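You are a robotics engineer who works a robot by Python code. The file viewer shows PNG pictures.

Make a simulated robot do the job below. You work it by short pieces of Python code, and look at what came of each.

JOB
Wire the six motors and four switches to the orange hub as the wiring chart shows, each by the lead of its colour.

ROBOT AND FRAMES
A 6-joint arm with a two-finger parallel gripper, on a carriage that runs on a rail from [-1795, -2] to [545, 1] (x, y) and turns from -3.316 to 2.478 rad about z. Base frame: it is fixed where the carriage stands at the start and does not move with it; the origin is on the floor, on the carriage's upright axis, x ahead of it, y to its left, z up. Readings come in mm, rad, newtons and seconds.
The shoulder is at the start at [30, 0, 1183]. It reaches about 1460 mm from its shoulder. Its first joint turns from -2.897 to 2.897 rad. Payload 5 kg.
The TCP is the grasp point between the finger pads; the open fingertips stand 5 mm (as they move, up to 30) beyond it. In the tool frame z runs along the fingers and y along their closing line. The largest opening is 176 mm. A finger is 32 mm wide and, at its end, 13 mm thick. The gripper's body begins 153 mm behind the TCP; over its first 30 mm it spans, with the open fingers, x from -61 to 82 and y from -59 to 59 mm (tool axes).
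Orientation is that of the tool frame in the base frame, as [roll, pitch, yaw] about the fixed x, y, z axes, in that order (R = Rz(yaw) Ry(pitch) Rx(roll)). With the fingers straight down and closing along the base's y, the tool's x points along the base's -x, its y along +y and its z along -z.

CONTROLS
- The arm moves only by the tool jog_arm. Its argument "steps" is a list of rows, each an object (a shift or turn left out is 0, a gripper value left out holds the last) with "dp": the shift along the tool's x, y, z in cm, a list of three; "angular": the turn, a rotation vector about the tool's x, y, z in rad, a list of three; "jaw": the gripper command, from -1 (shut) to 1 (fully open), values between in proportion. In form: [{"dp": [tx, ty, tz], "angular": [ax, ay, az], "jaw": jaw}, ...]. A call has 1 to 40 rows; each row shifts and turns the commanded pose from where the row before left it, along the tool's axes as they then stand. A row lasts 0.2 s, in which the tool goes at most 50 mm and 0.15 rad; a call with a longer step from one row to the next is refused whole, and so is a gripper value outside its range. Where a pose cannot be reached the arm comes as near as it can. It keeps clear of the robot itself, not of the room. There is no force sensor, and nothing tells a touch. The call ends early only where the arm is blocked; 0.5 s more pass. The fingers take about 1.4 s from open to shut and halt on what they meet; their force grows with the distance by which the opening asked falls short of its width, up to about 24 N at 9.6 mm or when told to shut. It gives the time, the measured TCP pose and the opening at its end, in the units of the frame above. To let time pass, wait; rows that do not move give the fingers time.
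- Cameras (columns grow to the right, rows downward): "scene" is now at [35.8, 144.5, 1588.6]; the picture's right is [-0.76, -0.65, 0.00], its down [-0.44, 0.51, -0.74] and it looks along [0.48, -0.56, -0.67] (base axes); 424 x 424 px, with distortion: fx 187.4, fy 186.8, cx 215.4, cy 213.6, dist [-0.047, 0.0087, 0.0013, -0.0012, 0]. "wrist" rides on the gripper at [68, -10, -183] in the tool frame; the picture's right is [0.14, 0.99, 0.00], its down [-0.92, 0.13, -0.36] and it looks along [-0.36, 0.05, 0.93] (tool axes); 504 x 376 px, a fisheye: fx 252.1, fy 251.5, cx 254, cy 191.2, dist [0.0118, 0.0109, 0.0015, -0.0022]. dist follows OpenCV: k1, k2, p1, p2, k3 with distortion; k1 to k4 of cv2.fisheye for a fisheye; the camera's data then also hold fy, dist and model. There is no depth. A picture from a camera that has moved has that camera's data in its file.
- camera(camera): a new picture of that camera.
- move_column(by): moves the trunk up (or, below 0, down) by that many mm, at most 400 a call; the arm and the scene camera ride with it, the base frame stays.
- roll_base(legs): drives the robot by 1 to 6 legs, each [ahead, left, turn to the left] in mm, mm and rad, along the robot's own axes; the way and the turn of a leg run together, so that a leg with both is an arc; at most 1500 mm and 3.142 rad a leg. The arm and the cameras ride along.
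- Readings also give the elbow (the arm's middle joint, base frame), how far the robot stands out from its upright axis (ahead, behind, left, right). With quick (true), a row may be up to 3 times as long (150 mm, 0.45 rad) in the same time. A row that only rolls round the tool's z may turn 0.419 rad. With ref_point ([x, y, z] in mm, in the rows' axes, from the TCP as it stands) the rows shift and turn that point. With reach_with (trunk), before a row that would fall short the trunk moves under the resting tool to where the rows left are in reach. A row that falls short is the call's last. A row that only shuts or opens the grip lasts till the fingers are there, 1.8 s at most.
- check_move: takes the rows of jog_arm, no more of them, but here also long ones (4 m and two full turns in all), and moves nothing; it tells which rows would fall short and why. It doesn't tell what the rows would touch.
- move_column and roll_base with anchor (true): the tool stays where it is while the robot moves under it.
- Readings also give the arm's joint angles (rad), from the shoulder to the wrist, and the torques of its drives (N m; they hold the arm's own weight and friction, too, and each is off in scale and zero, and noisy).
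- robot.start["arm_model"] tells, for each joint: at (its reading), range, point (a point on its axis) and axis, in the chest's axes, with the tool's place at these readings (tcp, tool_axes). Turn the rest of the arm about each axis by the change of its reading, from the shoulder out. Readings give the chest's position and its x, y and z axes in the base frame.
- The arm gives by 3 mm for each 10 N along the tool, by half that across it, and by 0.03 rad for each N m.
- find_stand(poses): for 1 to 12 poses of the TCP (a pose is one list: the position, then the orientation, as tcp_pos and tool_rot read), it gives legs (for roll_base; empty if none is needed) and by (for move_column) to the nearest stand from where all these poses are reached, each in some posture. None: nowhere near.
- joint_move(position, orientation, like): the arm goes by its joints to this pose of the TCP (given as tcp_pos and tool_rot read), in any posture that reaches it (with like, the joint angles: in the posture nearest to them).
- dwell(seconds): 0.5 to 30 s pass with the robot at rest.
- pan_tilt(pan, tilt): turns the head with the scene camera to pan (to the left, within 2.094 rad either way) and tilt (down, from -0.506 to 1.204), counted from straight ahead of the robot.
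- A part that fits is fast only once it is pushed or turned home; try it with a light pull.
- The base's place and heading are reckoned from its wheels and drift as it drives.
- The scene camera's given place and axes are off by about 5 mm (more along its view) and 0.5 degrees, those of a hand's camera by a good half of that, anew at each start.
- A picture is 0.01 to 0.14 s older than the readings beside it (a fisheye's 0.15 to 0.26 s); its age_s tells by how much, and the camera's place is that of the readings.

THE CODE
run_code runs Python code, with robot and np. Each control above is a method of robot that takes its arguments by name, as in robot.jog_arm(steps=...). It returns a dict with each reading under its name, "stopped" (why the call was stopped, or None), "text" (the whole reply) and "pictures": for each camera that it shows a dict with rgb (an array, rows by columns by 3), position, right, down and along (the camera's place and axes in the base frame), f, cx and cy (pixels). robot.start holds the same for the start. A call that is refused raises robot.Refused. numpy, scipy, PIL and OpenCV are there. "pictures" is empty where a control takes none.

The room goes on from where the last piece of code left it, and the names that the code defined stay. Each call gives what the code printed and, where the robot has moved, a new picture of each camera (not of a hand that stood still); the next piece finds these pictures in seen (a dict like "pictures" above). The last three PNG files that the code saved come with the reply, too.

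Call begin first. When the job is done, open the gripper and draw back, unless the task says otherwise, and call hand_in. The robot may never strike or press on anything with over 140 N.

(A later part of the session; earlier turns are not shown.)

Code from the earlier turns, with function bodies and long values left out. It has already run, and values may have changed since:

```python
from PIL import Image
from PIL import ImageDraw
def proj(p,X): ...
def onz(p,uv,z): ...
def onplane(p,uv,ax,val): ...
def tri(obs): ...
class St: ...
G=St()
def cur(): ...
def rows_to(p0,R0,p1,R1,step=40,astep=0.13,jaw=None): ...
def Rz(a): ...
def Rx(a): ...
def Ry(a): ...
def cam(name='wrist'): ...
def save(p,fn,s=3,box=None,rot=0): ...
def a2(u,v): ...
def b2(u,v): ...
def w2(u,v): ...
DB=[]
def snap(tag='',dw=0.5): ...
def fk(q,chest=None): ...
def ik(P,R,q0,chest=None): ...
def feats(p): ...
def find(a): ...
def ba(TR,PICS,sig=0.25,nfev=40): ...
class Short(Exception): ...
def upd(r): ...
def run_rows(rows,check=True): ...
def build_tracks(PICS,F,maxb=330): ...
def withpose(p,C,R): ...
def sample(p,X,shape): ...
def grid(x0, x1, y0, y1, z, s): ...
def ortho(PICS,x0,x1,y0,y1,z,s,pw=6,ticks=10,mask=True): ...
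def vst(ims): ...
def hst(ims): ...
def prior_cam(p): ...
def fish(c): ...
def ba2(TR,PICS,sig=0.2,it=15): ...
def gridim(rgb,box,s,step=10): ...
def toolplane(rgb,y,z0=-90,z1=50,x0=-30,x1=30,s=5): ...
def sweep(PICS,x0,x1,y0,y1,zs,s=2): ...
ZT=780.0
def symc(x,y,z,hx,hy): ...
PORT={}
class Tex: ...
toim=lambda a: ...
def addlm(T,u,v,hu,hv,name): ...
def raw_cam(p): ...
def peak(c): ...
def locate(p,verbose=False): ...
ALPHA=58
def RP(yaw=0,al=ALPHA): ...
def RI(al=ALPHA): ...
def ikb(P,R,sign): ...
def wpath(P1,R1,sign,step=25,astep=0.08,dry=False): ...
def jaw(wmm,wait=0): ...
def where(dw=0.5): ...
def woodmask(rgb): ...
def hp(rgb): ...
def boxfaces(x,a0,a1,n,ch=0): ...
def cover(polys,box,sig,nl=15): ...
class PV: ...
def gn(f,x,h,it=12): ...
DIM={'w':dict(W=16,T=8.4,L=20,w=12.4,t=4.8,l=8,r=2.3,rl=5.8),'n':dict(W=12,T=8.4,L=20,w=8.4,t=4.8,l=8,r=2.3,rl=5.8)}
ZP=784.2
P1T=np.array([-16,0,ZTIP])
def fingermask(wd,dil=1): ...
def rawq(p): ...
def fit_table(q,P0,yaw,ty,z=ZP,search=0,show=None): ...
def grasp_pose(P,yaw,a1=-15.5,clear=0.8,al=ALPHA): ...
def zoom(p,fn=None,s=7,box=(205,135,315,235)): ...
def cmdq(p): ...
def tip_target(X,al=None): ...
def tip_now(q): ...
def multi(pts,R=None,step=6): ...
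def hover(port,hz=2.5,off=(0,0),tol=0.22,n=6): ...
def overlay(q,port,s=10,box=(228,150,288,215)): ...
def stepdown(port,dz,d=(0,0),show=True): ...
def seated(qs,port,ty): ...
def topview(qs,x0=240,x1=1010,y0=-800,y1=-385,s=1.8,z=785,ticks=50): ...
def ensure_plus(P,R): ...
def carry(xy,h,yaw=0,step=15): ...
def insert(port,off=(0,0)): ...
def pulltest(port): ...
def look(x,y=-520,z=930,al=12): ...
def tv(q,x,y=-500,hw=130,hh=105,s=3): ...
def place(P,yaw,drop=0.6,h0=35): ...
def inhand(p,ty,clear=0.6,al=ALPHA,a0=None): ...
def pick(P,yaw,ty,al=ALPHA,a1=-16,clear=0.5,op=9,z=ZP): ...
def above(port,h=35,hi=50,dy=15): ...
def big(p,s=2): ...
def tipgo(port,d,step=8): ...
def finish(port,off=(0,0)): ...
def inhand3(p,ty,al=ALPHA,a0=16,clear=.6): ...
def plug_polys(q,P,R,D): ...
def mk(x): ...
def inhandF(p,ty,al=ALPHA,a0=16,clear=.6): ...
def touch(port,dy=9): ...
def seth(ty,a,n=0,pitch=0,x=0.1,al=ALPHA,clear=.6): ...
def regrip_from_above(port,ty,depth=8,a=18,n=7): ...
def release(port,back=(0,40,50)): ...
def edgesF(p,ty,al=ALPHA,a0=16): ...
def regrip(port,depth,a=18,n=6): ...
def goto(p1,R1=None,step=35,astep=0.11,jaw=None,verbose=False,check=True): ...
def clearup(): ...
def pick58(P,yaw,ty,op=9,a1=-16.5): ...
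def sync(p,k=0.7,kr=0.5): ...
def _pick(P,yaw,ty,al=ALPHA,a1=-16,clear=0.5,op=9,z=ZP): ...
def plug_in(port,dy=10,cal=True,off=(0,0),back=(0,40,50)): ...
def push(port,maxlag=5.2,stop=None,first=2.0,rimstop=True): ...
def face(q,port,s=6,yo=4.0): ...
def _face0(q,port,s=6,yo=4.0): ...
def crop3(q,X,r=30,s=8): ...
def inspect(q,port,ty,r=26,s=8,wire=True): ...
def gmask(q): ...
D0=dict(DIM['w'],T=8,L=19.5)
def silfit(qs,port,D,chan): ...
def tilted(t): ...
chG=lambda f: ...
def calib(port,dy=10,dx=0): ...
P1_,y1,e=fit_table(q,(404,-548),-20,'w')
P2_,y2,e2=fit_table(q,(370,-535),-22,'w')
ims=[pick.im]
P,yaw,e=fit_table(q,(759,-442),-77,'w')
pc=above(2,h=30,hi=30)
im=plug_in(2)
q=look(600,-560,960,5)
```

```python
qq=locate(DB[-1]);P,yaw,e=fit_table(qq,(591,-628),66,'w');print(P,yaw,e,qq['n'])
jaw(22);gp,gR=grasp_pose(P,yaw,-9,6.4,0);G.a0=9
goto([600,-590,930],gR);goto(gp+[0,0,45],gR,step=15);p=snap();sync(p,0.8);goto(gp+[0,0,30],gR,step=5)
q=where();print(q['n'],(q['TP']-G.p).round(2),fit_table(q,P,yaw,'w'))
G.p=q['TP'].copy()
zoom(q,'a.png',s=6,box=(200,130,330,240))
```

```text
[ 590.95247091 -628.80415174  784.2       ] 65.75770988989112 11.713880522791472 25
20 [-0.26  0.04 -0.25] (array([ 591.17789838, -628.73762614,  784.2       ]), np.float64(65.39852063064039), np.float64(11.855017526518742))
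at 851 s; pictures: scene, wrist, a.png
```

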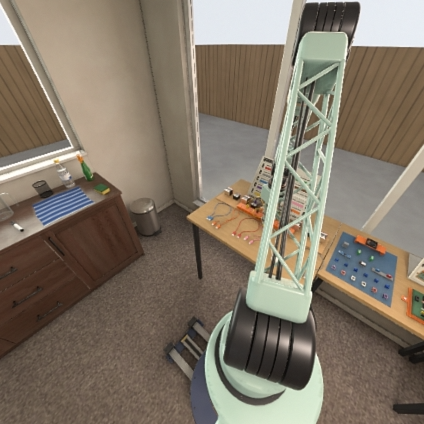

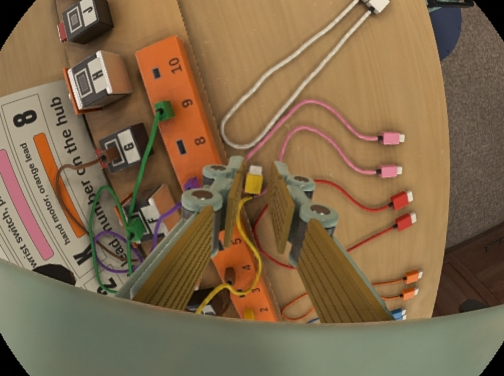

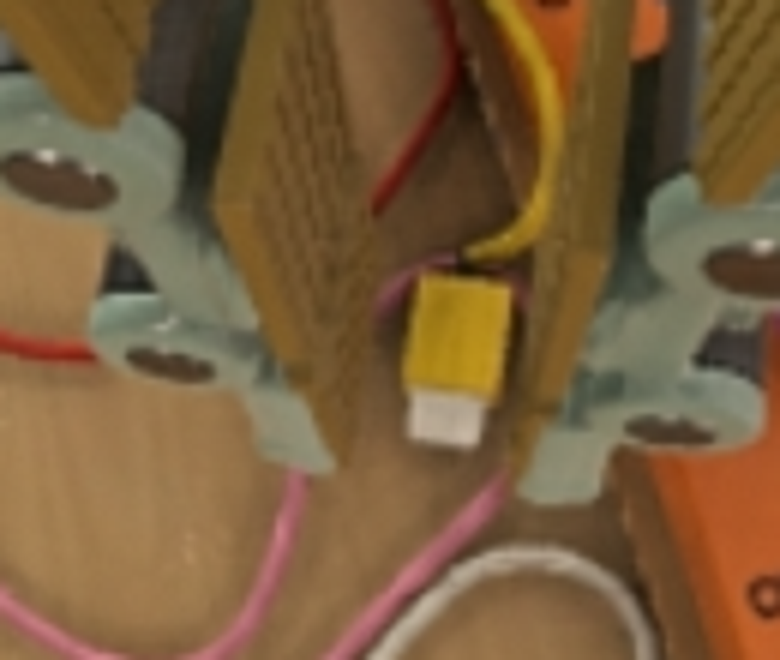

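```python
gp,gR=grasp_pose(np.array([591.1,-628.7])+1.3*np.array([.41,.91]),65.5,-9,6.3,0)
for dz in (20,12,6,2,0):
    goto(gp+[0,0,dz],gR,step=4);q=where();print(dz,q['n'],(q['TP']-G.p).round(2),G.last['joint torques'])
    if (q['TP']-G.p)[2]>1.5: break
else:
    print(jaw(0,2));p2=snap();goto(G.p+[0,3,25],step=6);p3=snap();print(G.last['width'])
    hst([zoom(a,s=5,box=(225,150,290,225)) for a in(q,p2,p3)]).save('a.png')
```

```text
20 19 [-0.38  0.2   0.19] [-3.7, -73.23, 2.35, -10.07, 1.09, 0.34, 0.19]
12 18 [-0.53  0.27  0.23] [-3.24, -73.28, 1.51, -9.39, 1.06, 0.27, 0.14]
6 18 [-0.42  0.14 -0.16] [-2.24, -73.56, 1.7, -8.69, 1.13, 0.31, -0.15]
2 18 [-0.49  0.18  0.3 ] [-2.95, -73.73, 1.56, -8.35, 1.05, 0.45, 0.13]
0 18 [-0.45  0.14  0.31] [-4.21, -73.5, 1.95, -8.94, 1.35, 0.43, 0.04]
0.0
0.0
at 861 s; pictures: scene, wrist, a.png
```

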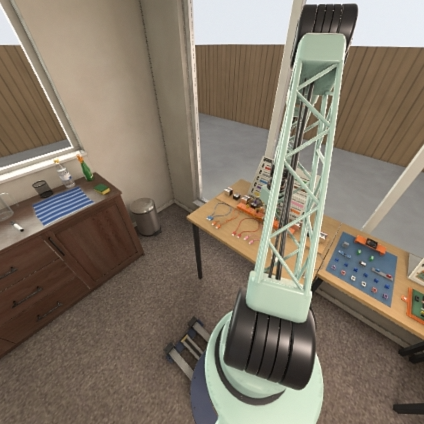

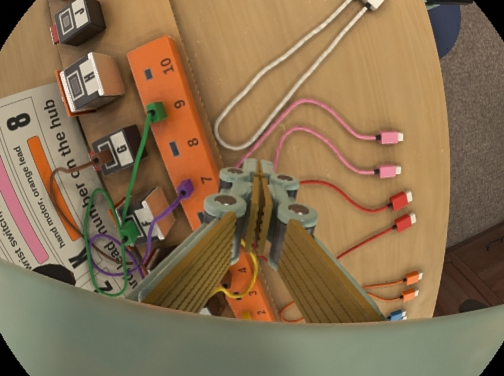

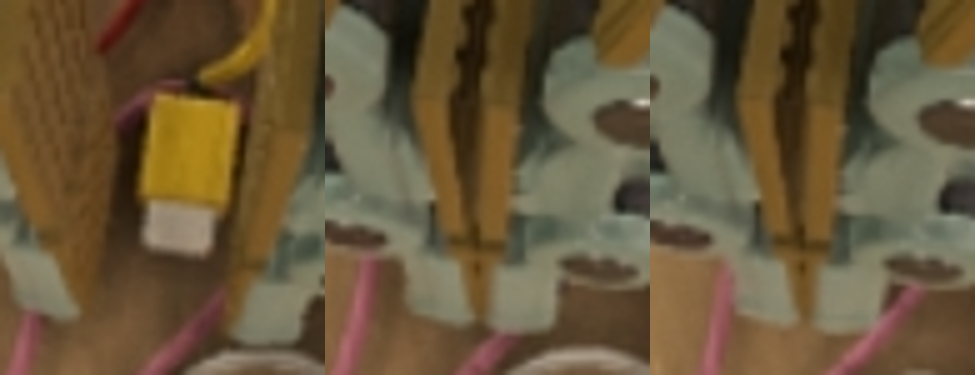

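```python
jaw(22);q=where();Pn,yn,e=fit_table(q,P,yaw,'w');print(Pn,yn,e)
gp,gR=grasp_pose(Pn[:2]+1.3*np.array([.41,.91]),yn,-9,6.3,0)
for dz in (8,2,0,-1.5,-2.8):
    goto(gp+[0,0,dz],gR,step=4);q=where();print(dz,q['n'],(q['TP']-G.p).round(2),G.last['joint torques'])
    if (q['TP']-G.p)[2]>1.2: break
wd=jaw(0,2);p2=snap();goto(G.p+[0,3,25],step=6);p3=snap();print(wd,G.last['width'])
hst([zoom(a,s=5,box=(225,150,290,225)) for a in(q,p2,p3)]).save('a.png')
```

```text
[ 589.64274289 -630.52489223  784.2       ] 68.41399294468972 11.171850231298372
8 18 [0.18 0.27 0.11] [-2.6, -73.57, 3.14, -9.31, 0.98, 0.35, 0.22]
2 17 [0.17 0.35 0.4 ] [-3.62, -74.2, 2.77, -9.1, 1.14, 0.62, 0.2]
0 17 [0.13 0.39 0.54] [-2.11, -74.79, 2.21, -8.7, 1.14, 0.52, 0.26]
-1.5 17 [-0.5   0.24  0.84] [-2.31, -74.69, 2.11, -9.21, 0.7, -0.05, 0.24]
-2.8 19 [-0.12  0.07  0.89] [-2.17, -74.56, 2.15, -9.89, 0.86, -0.91, -0.07]
16.0 16.0
at 871 s; pictures: scene, wrist, a.png
```

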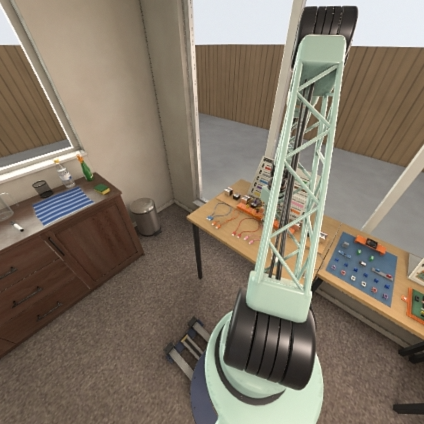

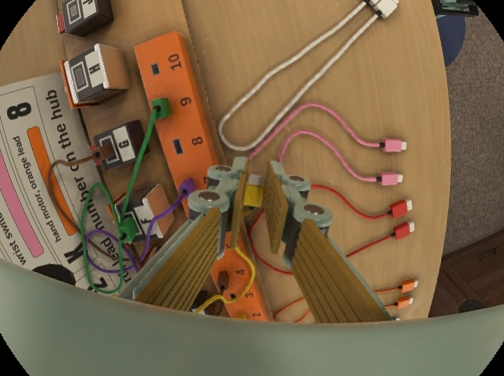

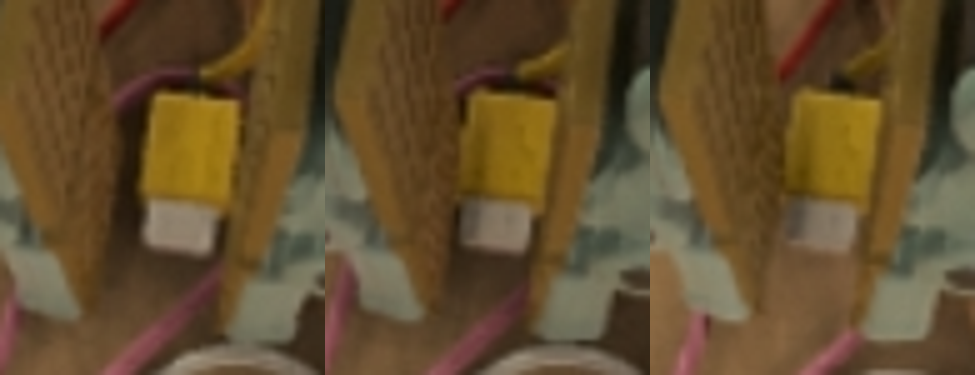

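```python
G.h=dict(a=9,al=0,clear=4.2,ty='w')
carry((620,-570),45,55,step=10);carry((745,-470),50,10,step=12);place((755,-455),0,h0=40)
q=look(740,-510);sync(DB[-1]);tv(q,740,-530,120,130,2.5).save('a.png')
```

```text
at 885 s; pictures: scene, wrist, a.png
```

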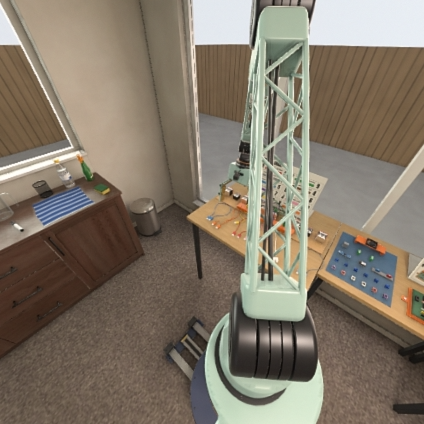

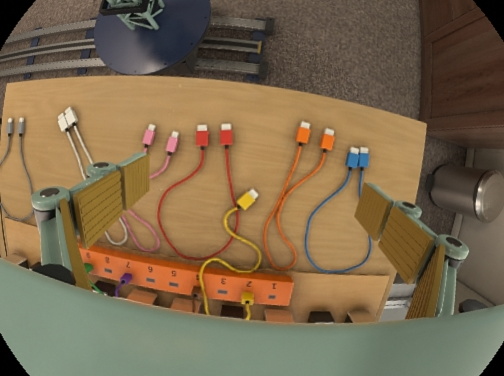

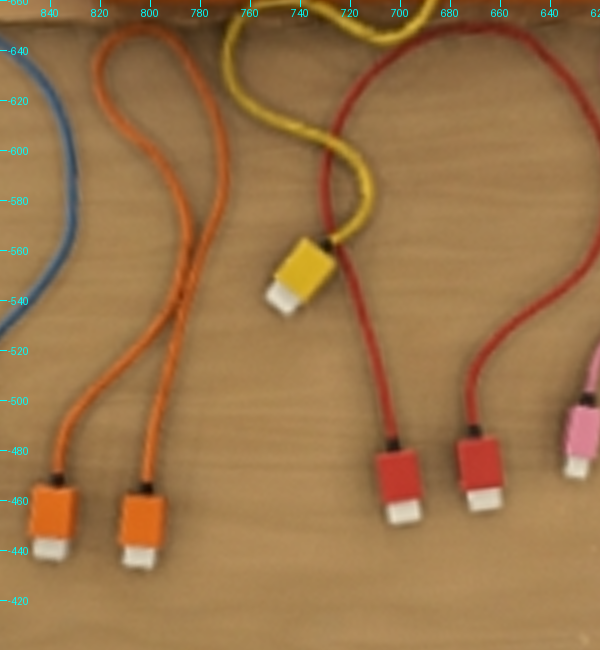

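```python
def fit6(qs,P,yaw,ty):
    D=DIM[ty];Vs=[PV(q,P,Rz(yaw),D,margin=3,ignore=fingermask(q['w'])) for q in qs]
    def mk(x):
        R=Rz(x[3])@Rx(x[4])@Ry(x[5]);return x[:3],R
    x,e=gn(lambda x:np.concatenate([v.res(*mk(x),D,sig=.65) for v in Vs]),[*P,yaw,0,0],[.25,.25,.25,1.2,1.5,2],it=20)
    [v.res(*mk(x),D,sig=.65) for v in Vs];fit6.im=hst([v.show(*mk(x),D,z=4) for v in Vs]);return x,e
P,yaw,e=fit_table(q,(745,-544),-38,'w');print(P,yaw,e)
qs=[locate(DB[-1])]
for Pp,R in [([745,-600,900],RP(0,-15)),([690,-540,870],RP(-38,35))]:
    wpath(Pp,R,1,step=20);qs.append(locate(snap()))
print([a['n'] for a in qs]);x,e=fit6(qs,P,yaw,'w');print(x.round(1),e);fit6.im.save('a.png')
```

```text
[ 744.60440254 -544.2364106   784.2       ] -41.22223518992733 10.040303613798766
[12, 24, 3]
[ 744.2 -542.6  784.6  -40.9    1.3    7. ] 10.016591579130724
at 893 s; pictures: scene, wrist, a.png
```

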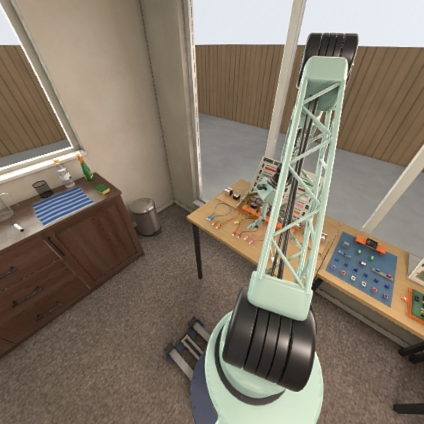

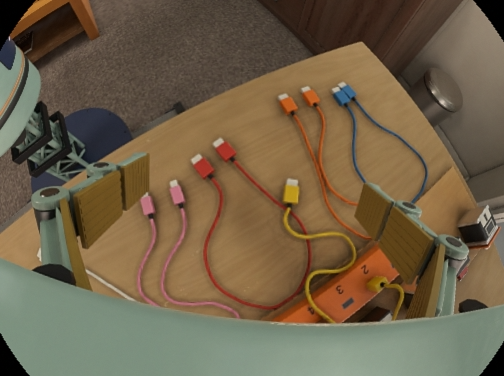

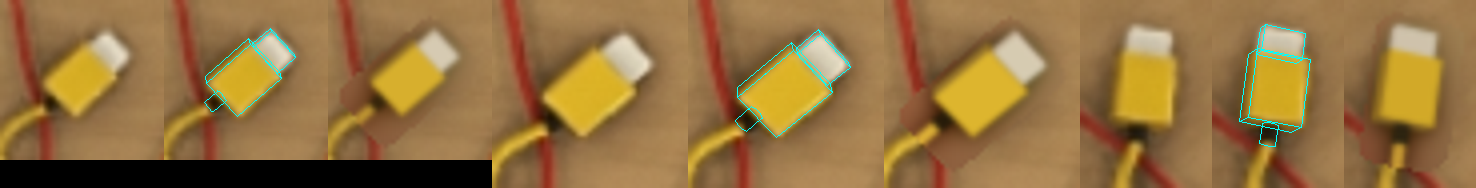

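```python
def pickI(P,yaw,ty,op=9,a1=-16.5,al=ALPHA,clear=0.5):
    pick(P,yaw,ty,al=al,op=op,a1=a1,clear=clear);G.al=al;G.aF=inhandF(DB[-1],ty,al)[0];print('aF',round(G.aF,2));seth(ty,G.aF,al=al)
def calib(port,dy=10):
    ty=G.h['ty'];al=G.al;q=where();aF=inhandF(q,ty,al,G.aF)[0];print('aF %.2f (at pick %.2f)'%(aF,G.aF))
    if abs(aF-G.aF)>1.5: raise Short('plug moved in hand')
    if abs(aF-G.aF)>0.5: aF=G.aF
    seth(ty,aF,al=al);tipgo(port,(0,dy,12));q=where();G.bias=tip_now(q)-(G.p+G.R@(G.h['P']+G.h['R']@[0,8,0]))
    z0=touch(port,dy);n=-z0*np.tan(np.radians(104-al));pitch=np.degrees(max(0,n-0.8)/20)
    print('n %.2f pitch %.1f'%(n,pitch))
    if n>3.5 or n<-1.6:
        zoom(DB[-1],'a.png',s=6);raise Short('odd touch')
    seth(ty,aF+z0,n,pitch,al=al)
jaw(21)
pickI((744.4,-543.2,ZP),-41,'w',op=5,al=52)
vst([pick.im,big(DB[-1],1.6)]).save('a.png')
```

```text
pre [ 744.2 -543.2  784.2] -40.9 9.3
down: P1z 782.5 dtq [ 5.57 -2.06]
grip w 15.9 a 16.61 x -0.09 e 10.1
lifted w 15.9 a 16.58 x 0.05
aF 16.55
at 903 s; pictures: scene, wrist, a.png
```

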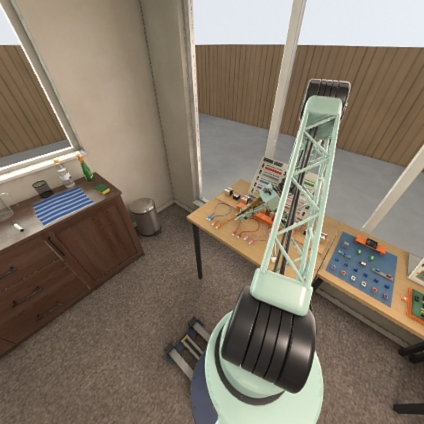

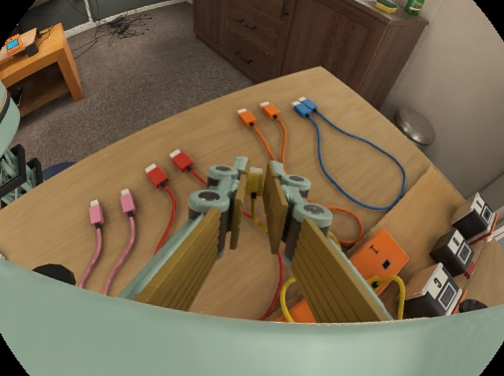

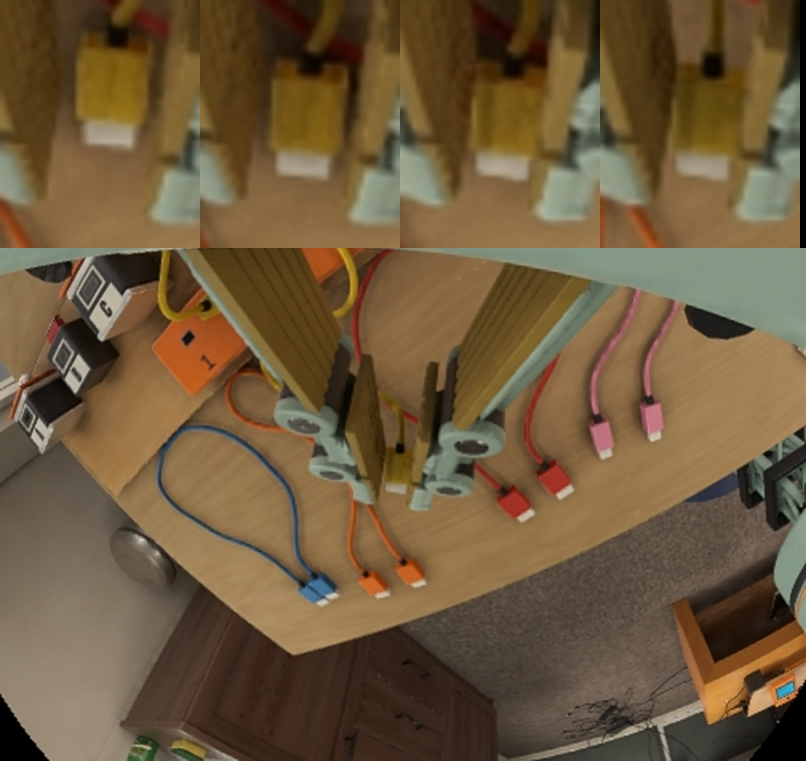

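```python
def reseat(xy,yaw,a=None):
    ty=G.h['ty'];al=G.al;a=a or G.aF
    gp,gR=grasp_pose(xy,yaw,-a,0,al)
    goto(gp+[0,0,25],gR,step=12);sync(snap(),0.8);goto(gp+[0,0,4],gR,step=5);p0_=snap();t0=np.array(G.last['joint torques'])
    print('eased',jaw(DIM[ty]['W']-2.5,1))
    for dz in (2,0.5,-1,-2.3):
        goto(gp+[0,0,dz],gR,step=2,check=False);p=snap();d=np.array(G.last['joint torques'])-t0
        print(dz,'P1z %.1f'%(rawq(p)['TP']+rawq(p)['TR']@P1T)[2],d[[1,5]].round(1),'aF %.2f'%inhandF(p,ty,al,a)[0])
    print('shut',jaw(0,2));goto(gp+[0,0,25],gR,step=8);p3=snap();G.aF=inhandF(p3,ty,al,a)[0];print('aF',round(G.aF,2));seth(ty,G.aF,al=al)
    reseat.im=hst([zoom(x,s=4,box=(232,150,282,212)) for x in(p0_,p,p3)])
reseat((757,-500),-8,a=17.5);reseat.im.save('a.png')
```

```text
eased 15.9
2 P1z 782.5 [-1.4 -0.2] aF 16.67
0.5 P1z 781.3 [-0.9 -0.5] aF 16.63
-1 P1z 780.7 [ 4.1 -3.2] aF 16.82
-2.3 P1z 779.9 [ 4.5 -3.5] aF 17.47
shut 15.9
aF 17.51
at 915 s; pictures: scene, wrist, a.png
```

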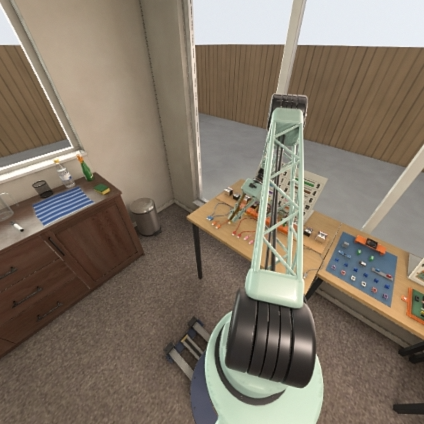

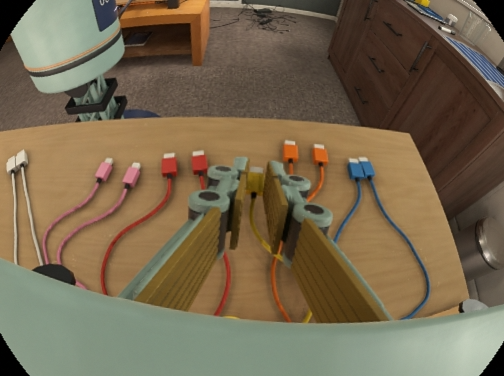

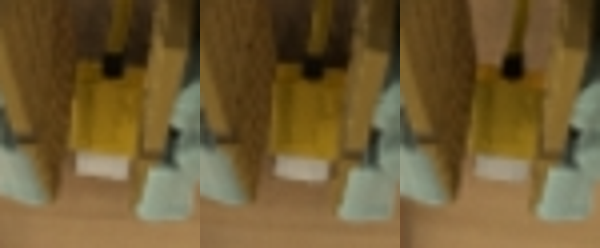

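```python
goto([750,-510,960],RP(0,35),step=15)
wpath([700,-660,1100],RI(G.al),-1,step=15);pa=snap()
T,R=tip_target(PORT['E']+[0,0,45])
goto(T+[0,-50,160],R,step=15);goto(T+[0,-40,70],R,step=12);pb=snap();goto(T+[0,0,30],R,step=10);pc=where()
vst([hst([big(pa,1),big(pb,1)]),big(pc)]).save('a.png')
```

```text
at 929 s; pictures: scene, wrist, a.png
```

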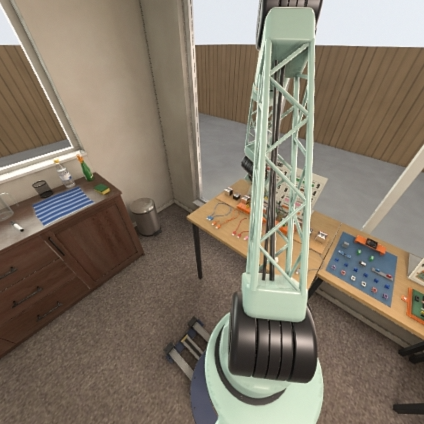

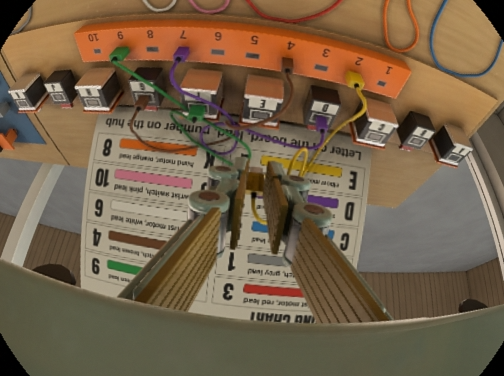

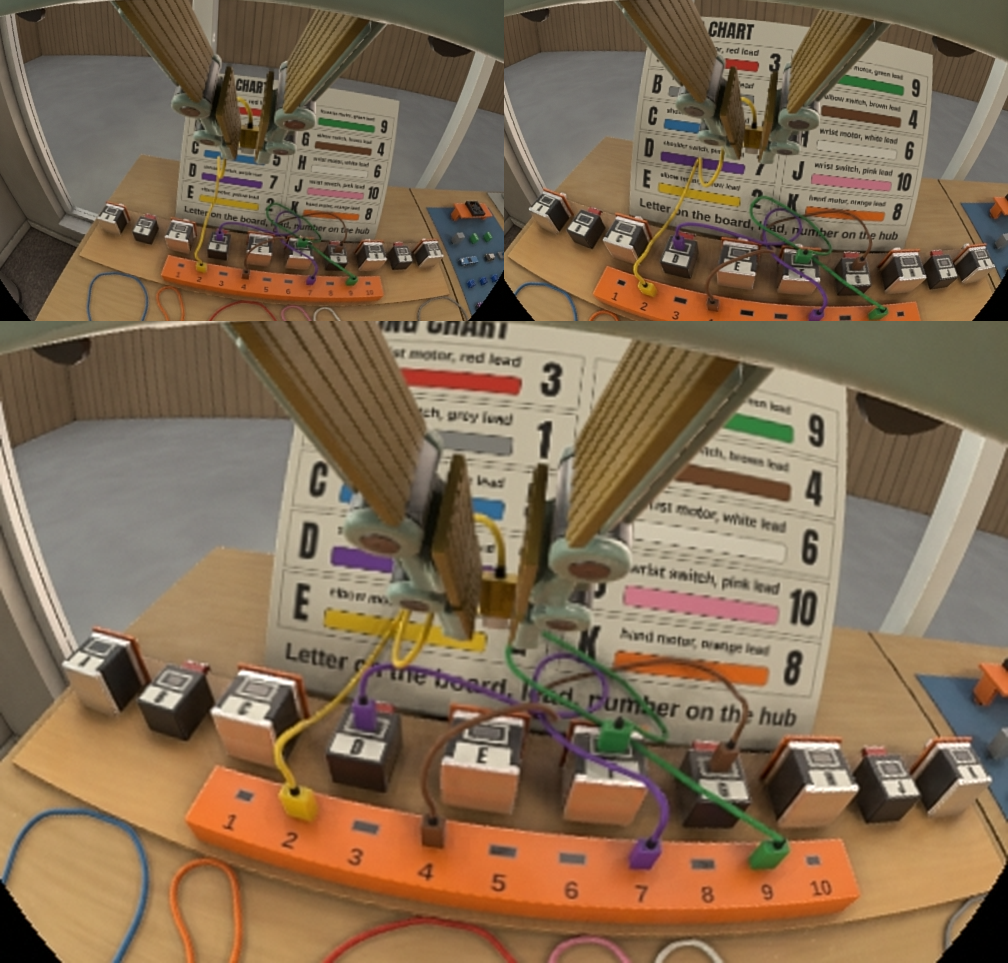

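```python
def cmask(q):
    f=q['rgb'].astype(np.float32)+4;r,g,b=f[...,0],f[...,1],f[...,2];v=f.max(2)
    M={'green':(g>1.15*r)&(g>1.25*b),'purple':(b>1.25*g)&(r>1.05*g),'brown':(r>1.35*g)&(r<2.1*g)&(g>1.05*b)&(v<125),
       'yellow':(r<1.45*g)&(r>1.05*g)&(g>2.3*b),'blue':(b>1.4*r)&(g>1.1*r),'red':(r>2.5*g)&(g<1.45*b),'pink':(r>1.3*g)&(b>0.98*g)&(r>1.2*b)&(r<2*g),'orange':(r>1.7*g)&(g>1.7*b)}
    return M
def carve(qs,port,cols,R=60,H=80,s=4):
    g=np.stack(np.meshgrid(np.arange(-R,R,1.5),np.arange(-R,R+15,1.5),np.arange(1,H,1.5),indexing='ij'),-1).reshape(-1,3);X=g+PORT[port]
    vis=np.zeros(len(g),int);hit={c:np.zeros(len(g),int) for c in cols}
    for q in qs:
        uv=np.round(proj(q,X)).astype(int);ok=(uv[:,0]>=0)&(uv[:,0]<504)&(uv[:,1]>=0)&(uv[:,1]<300);uv=np.clip(uv,0,[503,375])
        fm=fingermask(q['w'],3).copy();fm[150:,225:290]=True;fm[190:,190:335]=True;fm[230:,130:390]=True
        ok&=~fm[uv[:,1],uv[:,0]];vis+=ok;M=cmask(q)
        for c in cols: hit[c]+=ok&M[c][uv[:,1],uv[:,0]]
    im=Image.new('RGB',(2*R*s,(2*R+15)*s),'white');dr=ImageDraw.Draw(im)
    dr.rectangle([(R-21)*s,(R-4)*s,(R+21)*s,(R+24)*s],outline='grey');dr.rectangle([(R-6)*s,(R-2.5)*s,(R+6)*s,(R+2.5)*s],fill='black')
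    for c in cols:
        m=(vis>=3)&(hit[c]==vis);pts=g[m]
        for p in pts: dr.ellipse([(R-p[0])*s-2,(R+p[1])*s-2,(R-p[0])*s+2,(R+p[1])*s+2],fill=c)
        done=[]
        for p in pts:
            if all(np.linalg.norm(p-d)>14 for d in done):
                z=np.median(pts[np.linalg.norm(pts-p,axis=1)<5,2]);done.append(p);dr.text(((R-p[0])*s+5,(R+p[1])*s),'%d'%z,fill='black')
    return im
qs=[pc,locate(pb)];T0=G.p.copy()
for dx in (55,-55):
    goto(T0+[dx,10,5],step=12);qs.append(where())
goto(T0,step=12)
carve(qs,'E',['brown','purple','green','yellow']).save('a.png')
```

```text
at 935 s; pictures: scene, wrist, a.png
```

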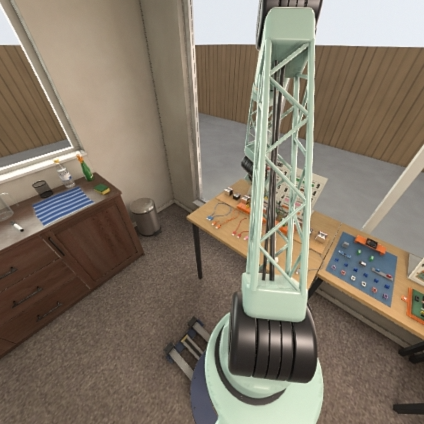

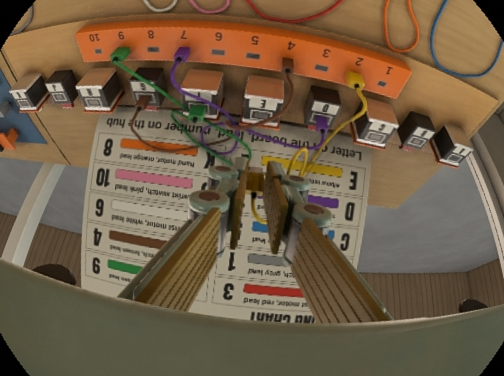

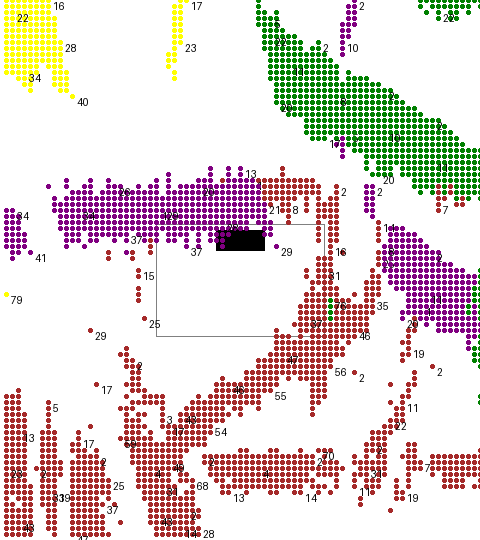

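```python
q=where();G.bias=tip_now(q)-(G.p+G.R@(G.h['P']+G.h['R']@[0,8,0]))
tipgo('E',(0,5,55));tipgo('E',(0,8,30));pa=where();tipgo('E',(0,10,10));pb=where()
bx=(185,120,325,230)
hst([zoom(p,s=4,box=bx) for p in(pa,pb)]).save('a.png')
```

```text
at 940 s; pictures: scene, wrist, a.png
```

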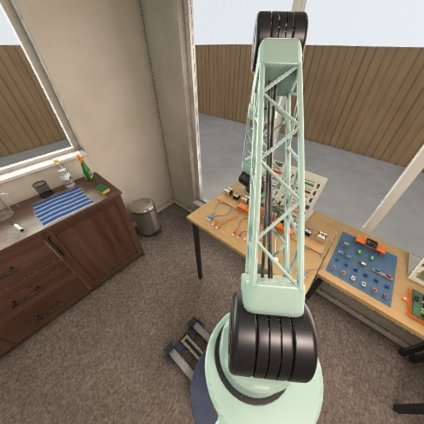

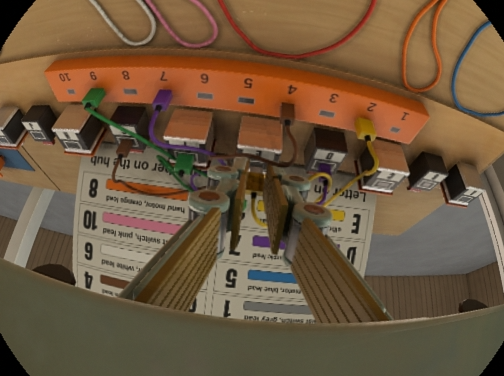

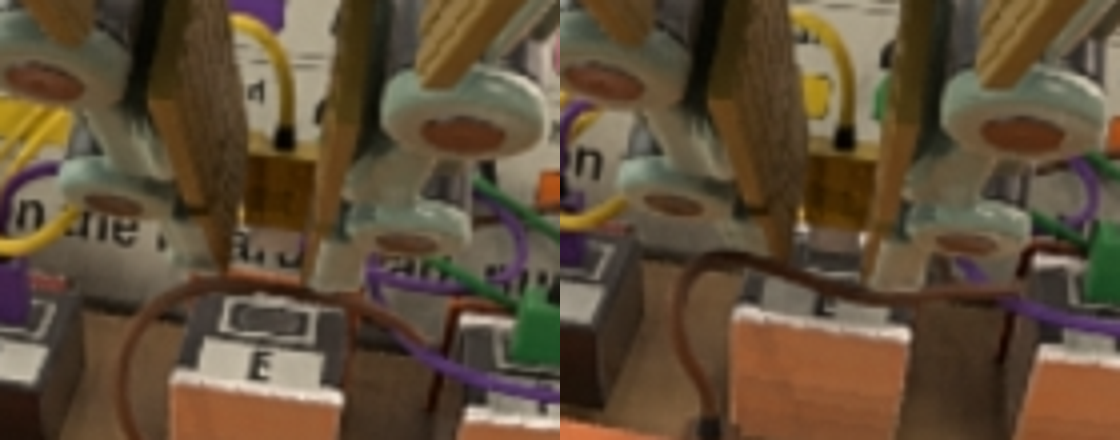

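```python
tipgo('E',(0,-8,12));pa=where();tipgo('E',(0,10,12));pb=where()
pre=hst([zoom(p,s=3,box=bx) for p in(pa,pb)]);pre.save('b.png')
im=plug_in('E');vst([im,big(plug_in.q,1.8)]).save('a.png')
```

```text
aF 17.40 (at pick 17.51)
touch [(0.53, -0.6, -2.19), (-0.26, 0.0, -2.4), (-0.34, 1.4, -0.93)]
n 0.44 pitch 0.0
hover E err [-0.07  0.04  0.04] n 38 res 0.11 [ 1. -1.  3.]
depth/lag 0.4/-0.1 -1.0/0.1 -1.7/1.0 -2.6/1.6 -3.2/2.6 -5.7/1.7 -6.7/2.3 -6.7/3.9 -6.8/5.5 tip [ 0.1 -0.  -6.8] n 35 face (0.77, 20.36) P2 -1.6
NOT SEATED depth -6.75
regrip err [ 0.18  0.4  -0.32] (-0.21, 20.85) w 16.1
depth/lag -6.8/1.5 -7.1/2.9 -8.1/3.5 -8.5/4.7 -9.8/5.0 -10.8/5.6 -10.0/7.9 tip [  0.1  -0.1 -10. ] n 21 face (-1.79, 20.08) P2 -1.3
ok depth -10.05
released: face (0.53, 20.02) (0.38, 19.88)
at 983 s; pictures: scene, wrist, b.png, a.png
```

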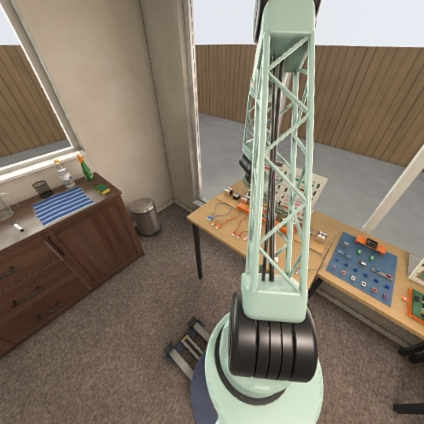

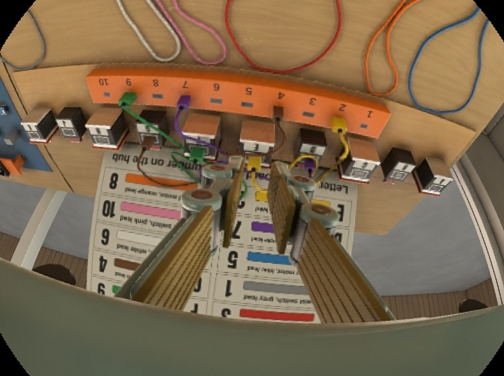

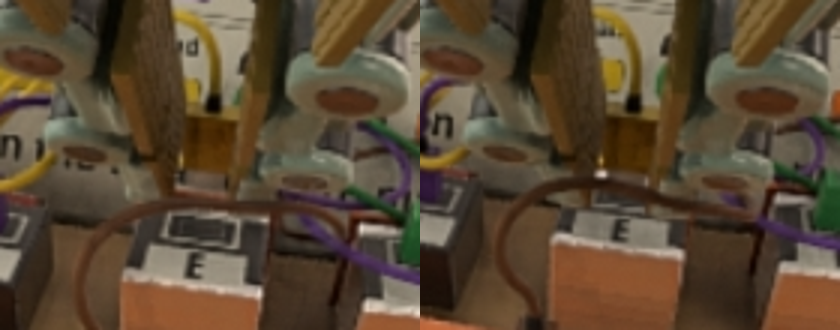

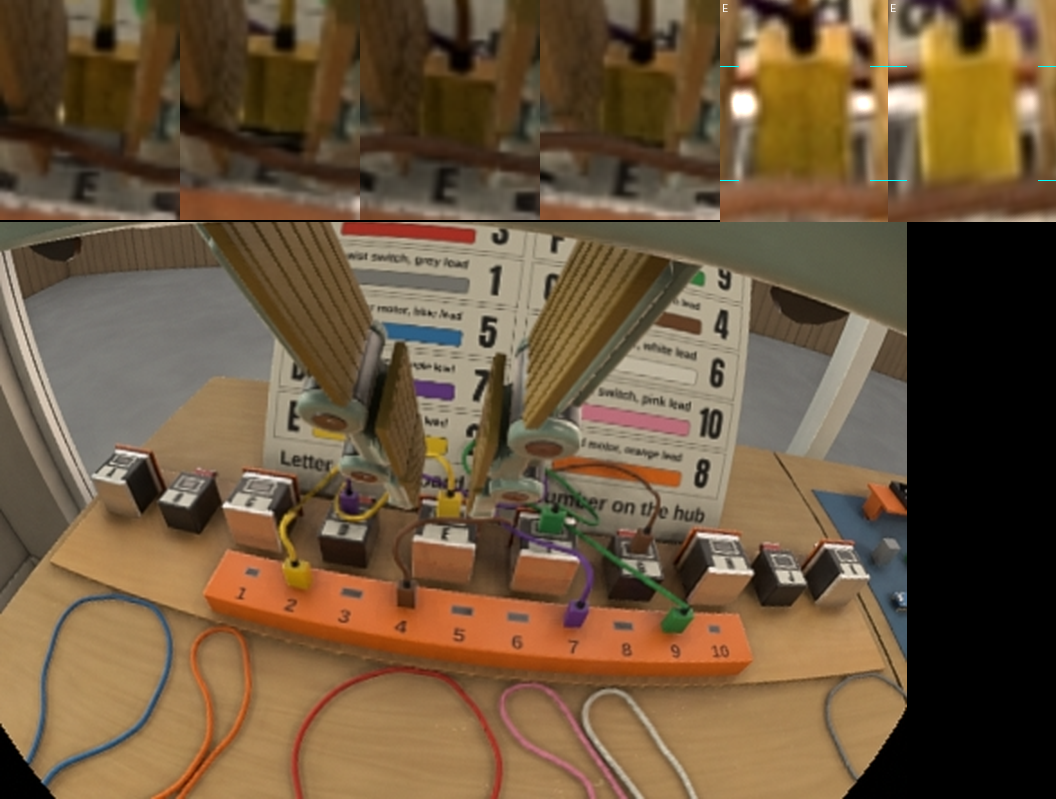

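```python
def sideviews(port,dx=110,z=945):
    qs=[];x0=PORT[port][0];y=PORT[port][1]+18
    for d in (dx,-dx):
        goto([x0+d,y+30,z+15],RI(),step=20);goto([x0+d,y,z],step=15);qs.append(where());goto([x0+d,y+30,z+15],step=20)
    return qs
q2=locate(DB[-2]);qs=[plug_in.q,q2]+sideviews('E')
chY=lambda f:np.clip((f[...,1]/f[...,2]-1.5)/0.9,0,1)*np.clip((1.6-f[...,0]/f[...,1])/0.2,0,1)
x,e,_=silfit(qs,'E',D0,chY);print('E',x.round(1),e)
hst([inspect(q,'E','w',r=20,s=8) for q in qs]).save('a.png')
```

```text
E [ 0.6 -1.4 -1.3 -6.1 -0.1  1.6] 0.17729144
at 992 s; pictures: scene, wrist, a.png
```

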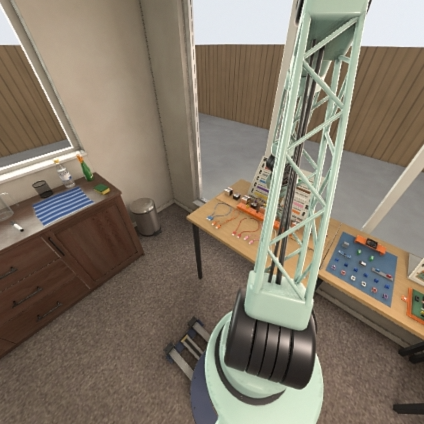

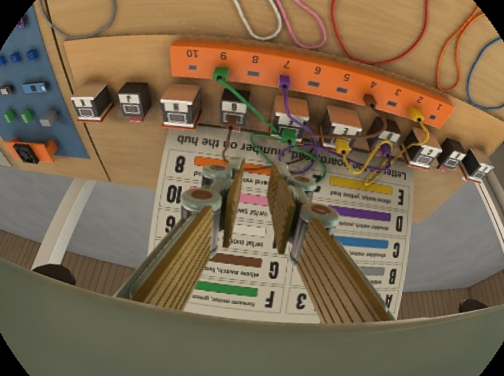

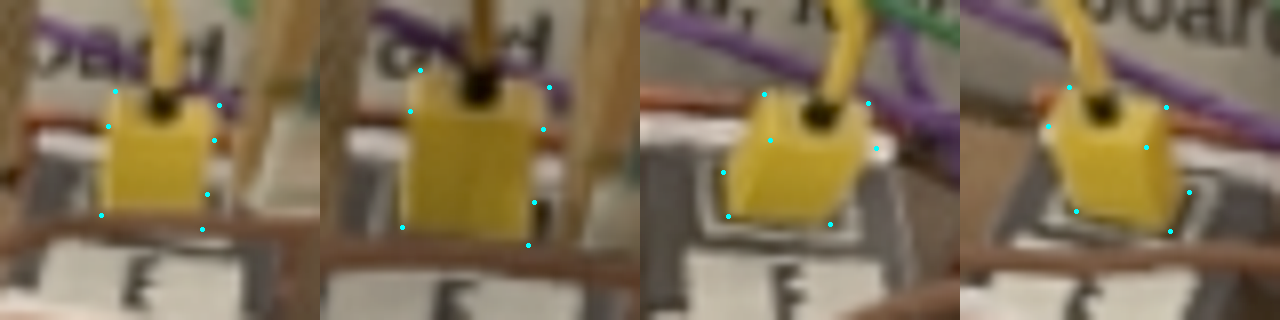

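```python
clearup();q=look(450,-490,900);sync(DB[-1]);tv(q,450,-490,80,80,5).save('a.png')
print(fit_table(q,(442,-452),30,'w'),fit_table(q,(423,-465),42,'w'))
```

```text
(array([ 441.58616729, -449.29334987,  784.2       ]), np.float64(34.10135851150452), np.float64(26.093259720143443)) (array([ 426.80136319, -459.39731793,  784.2       ]), np.float64(35.970816595478084), np.float64(26.201247649910034))
at 998 s; pictures: scene, wrist, a.png
```

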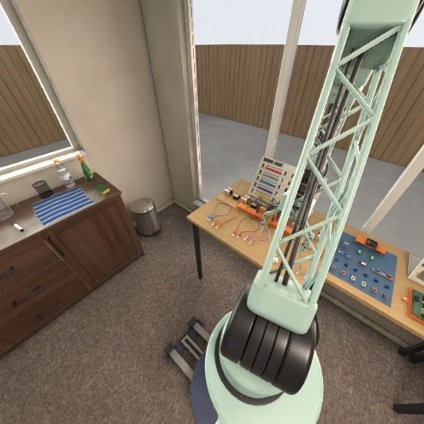

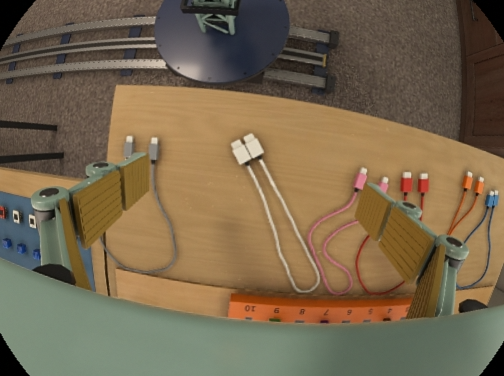

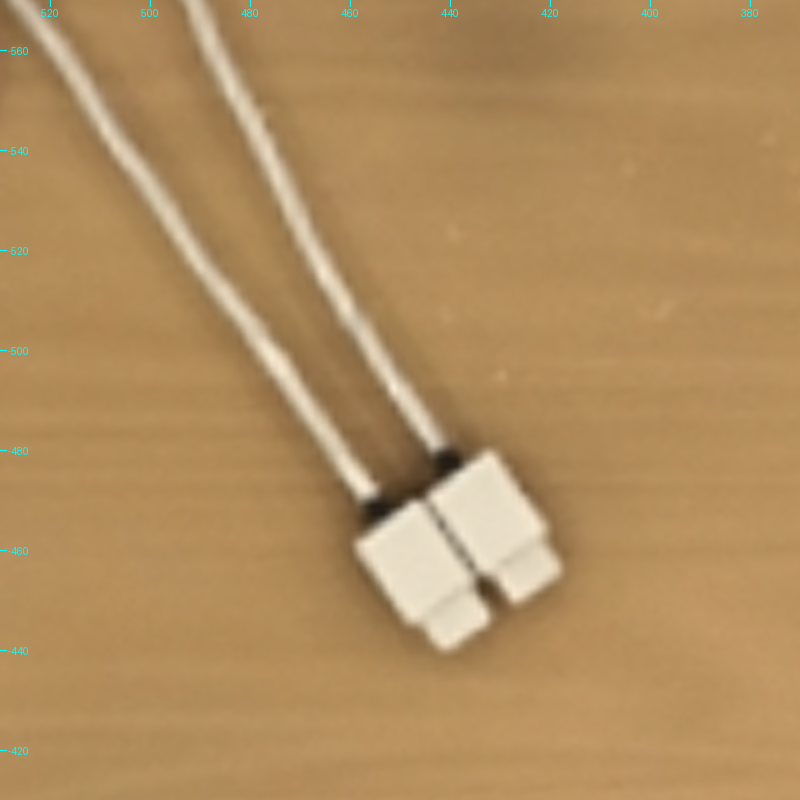

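```python
def shift_side(P,yaw,side,dist,edge=3.4,along=0):
    a=Rz(yaw)@[0,1,0];l=side*(Rz(yaw)@[1,0,0]);y2=yaw-90*side
    c=np.array([P[0],P[1],0])-6*a+edge*l;R=RP(y2,8)
    def pose(c,cl): return np.array([c[0],c[1],ZT+cl])-R@P1T
    jaw(37);ensure_plus(pose(c,60),R);goto(pose(c,22),R,step=12);sync(snap(),0.8);goto(pose(c,10),R,step=5);p=snap();sync(p,0.5,0.3)
    Pc,yc,e=fit_table(cmdq(p),P,yaw,'w');print('pre',Pc.round(1),round(yc,1),round(e,1))
    if np.linalg.norm(Pc[:2]-P[:2])<2.5: c=np.array([Pc[0],Pc[1],0])-6*a+edge*l
    goto(pose(c,5),R,step=4);t0=np.array(G.last['joint torques']);goto(pose(c,-0.8),R,step=3);p1=snap();print((np.array(G.last['joint torques'])-t0).round(1))
    wd=jaw(24.5,2);p2=snap();print('w',wd)
    goto(pose(c,1.5),R,step=3);c2=c+l*dist+a*along;goto(pose(c2,1.5),R,step=6);p3=snap();print('w',G.last['width']);goto(pose(c2,-.5),R,step=3)
    jaw(38,1);goto(pose(c2,40),R,step=10)
    return hst([zoom(x,s=3.0.__int__(),box=(210,140,300,240)) for x in(p,p1,p2,p3)])
im=shift_side(np.array([441.6,-449.3,ZP]),34,1,55,along=-12)
q=look(460,-490,900);vst([im,tv(q,460,-490,100,80,3)]).save('a.png')
```

```text
pre [ 441.8 -450.   784.2] 34.7 21.7
[-0.2 -0.9 -0.8  1.1 -0.2 -0.3 -0. ]
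w 27.9
w 27.9
at 1021 s; pictures: scene, wrist, a.png
```

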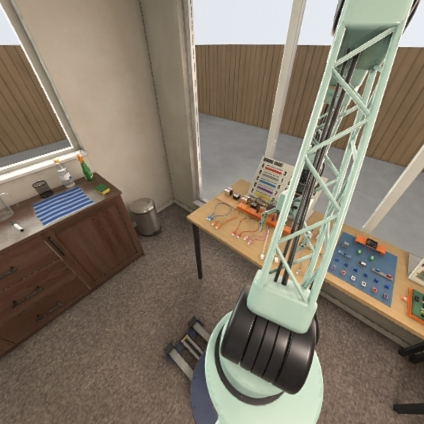

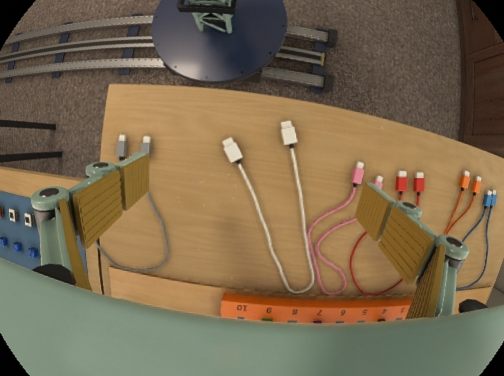

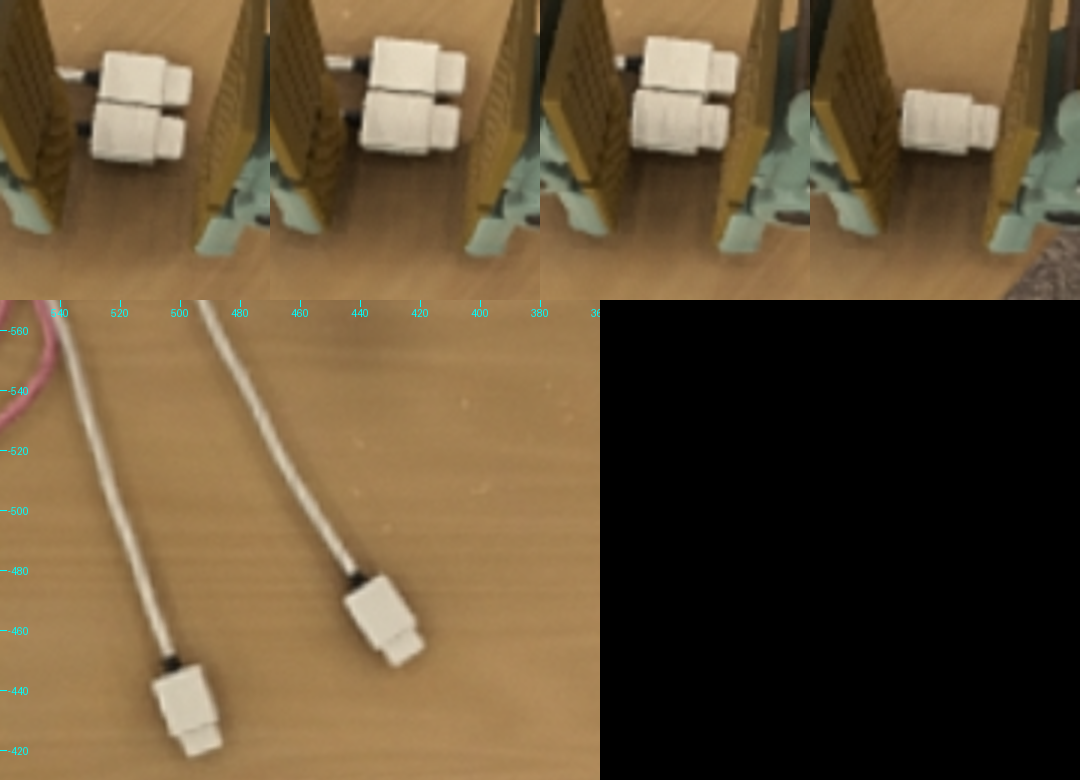

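```python
P,yaw,e=fit_table(q,(495,-428),17,'w');print(P,yaw,e)
jaw(25);ensure_plus([500,-470,900],RP(10,35))
pickI(P,yaw,'w');G.afit=inhand(DB[-1],'w')['a']
goto([540,-490,900],RP(10,40),step=15)
wpath([612,-600,925],RI(),-1,step=15)
pc=above(6,h=30,hi=25);print(inhandF(pc,'w')[0],inhand(pc,'w')['a'])
vst([hst([pick.im,zoom(pc,s=4,box=(232,150,282,212))]),big(pc)]).save('a.png')
```

```text
[ 494.67483835 -427.2556133   784.2       ] 20.704208411967553 5.900910324720213
pre [ 494.  -428.1  784.2] 21.6 7.6
down: P1z 781.1 dtq [ 0.95 -0.18]
grip w 16.1 a 17.41 x 0.32 e 11.6
lifted w 16.1 a 17.28 x 0.14
aF 13.98
13.968103113543444 17.211076555214113
at 1042 s; pictures: scene, wrist, a.png
```

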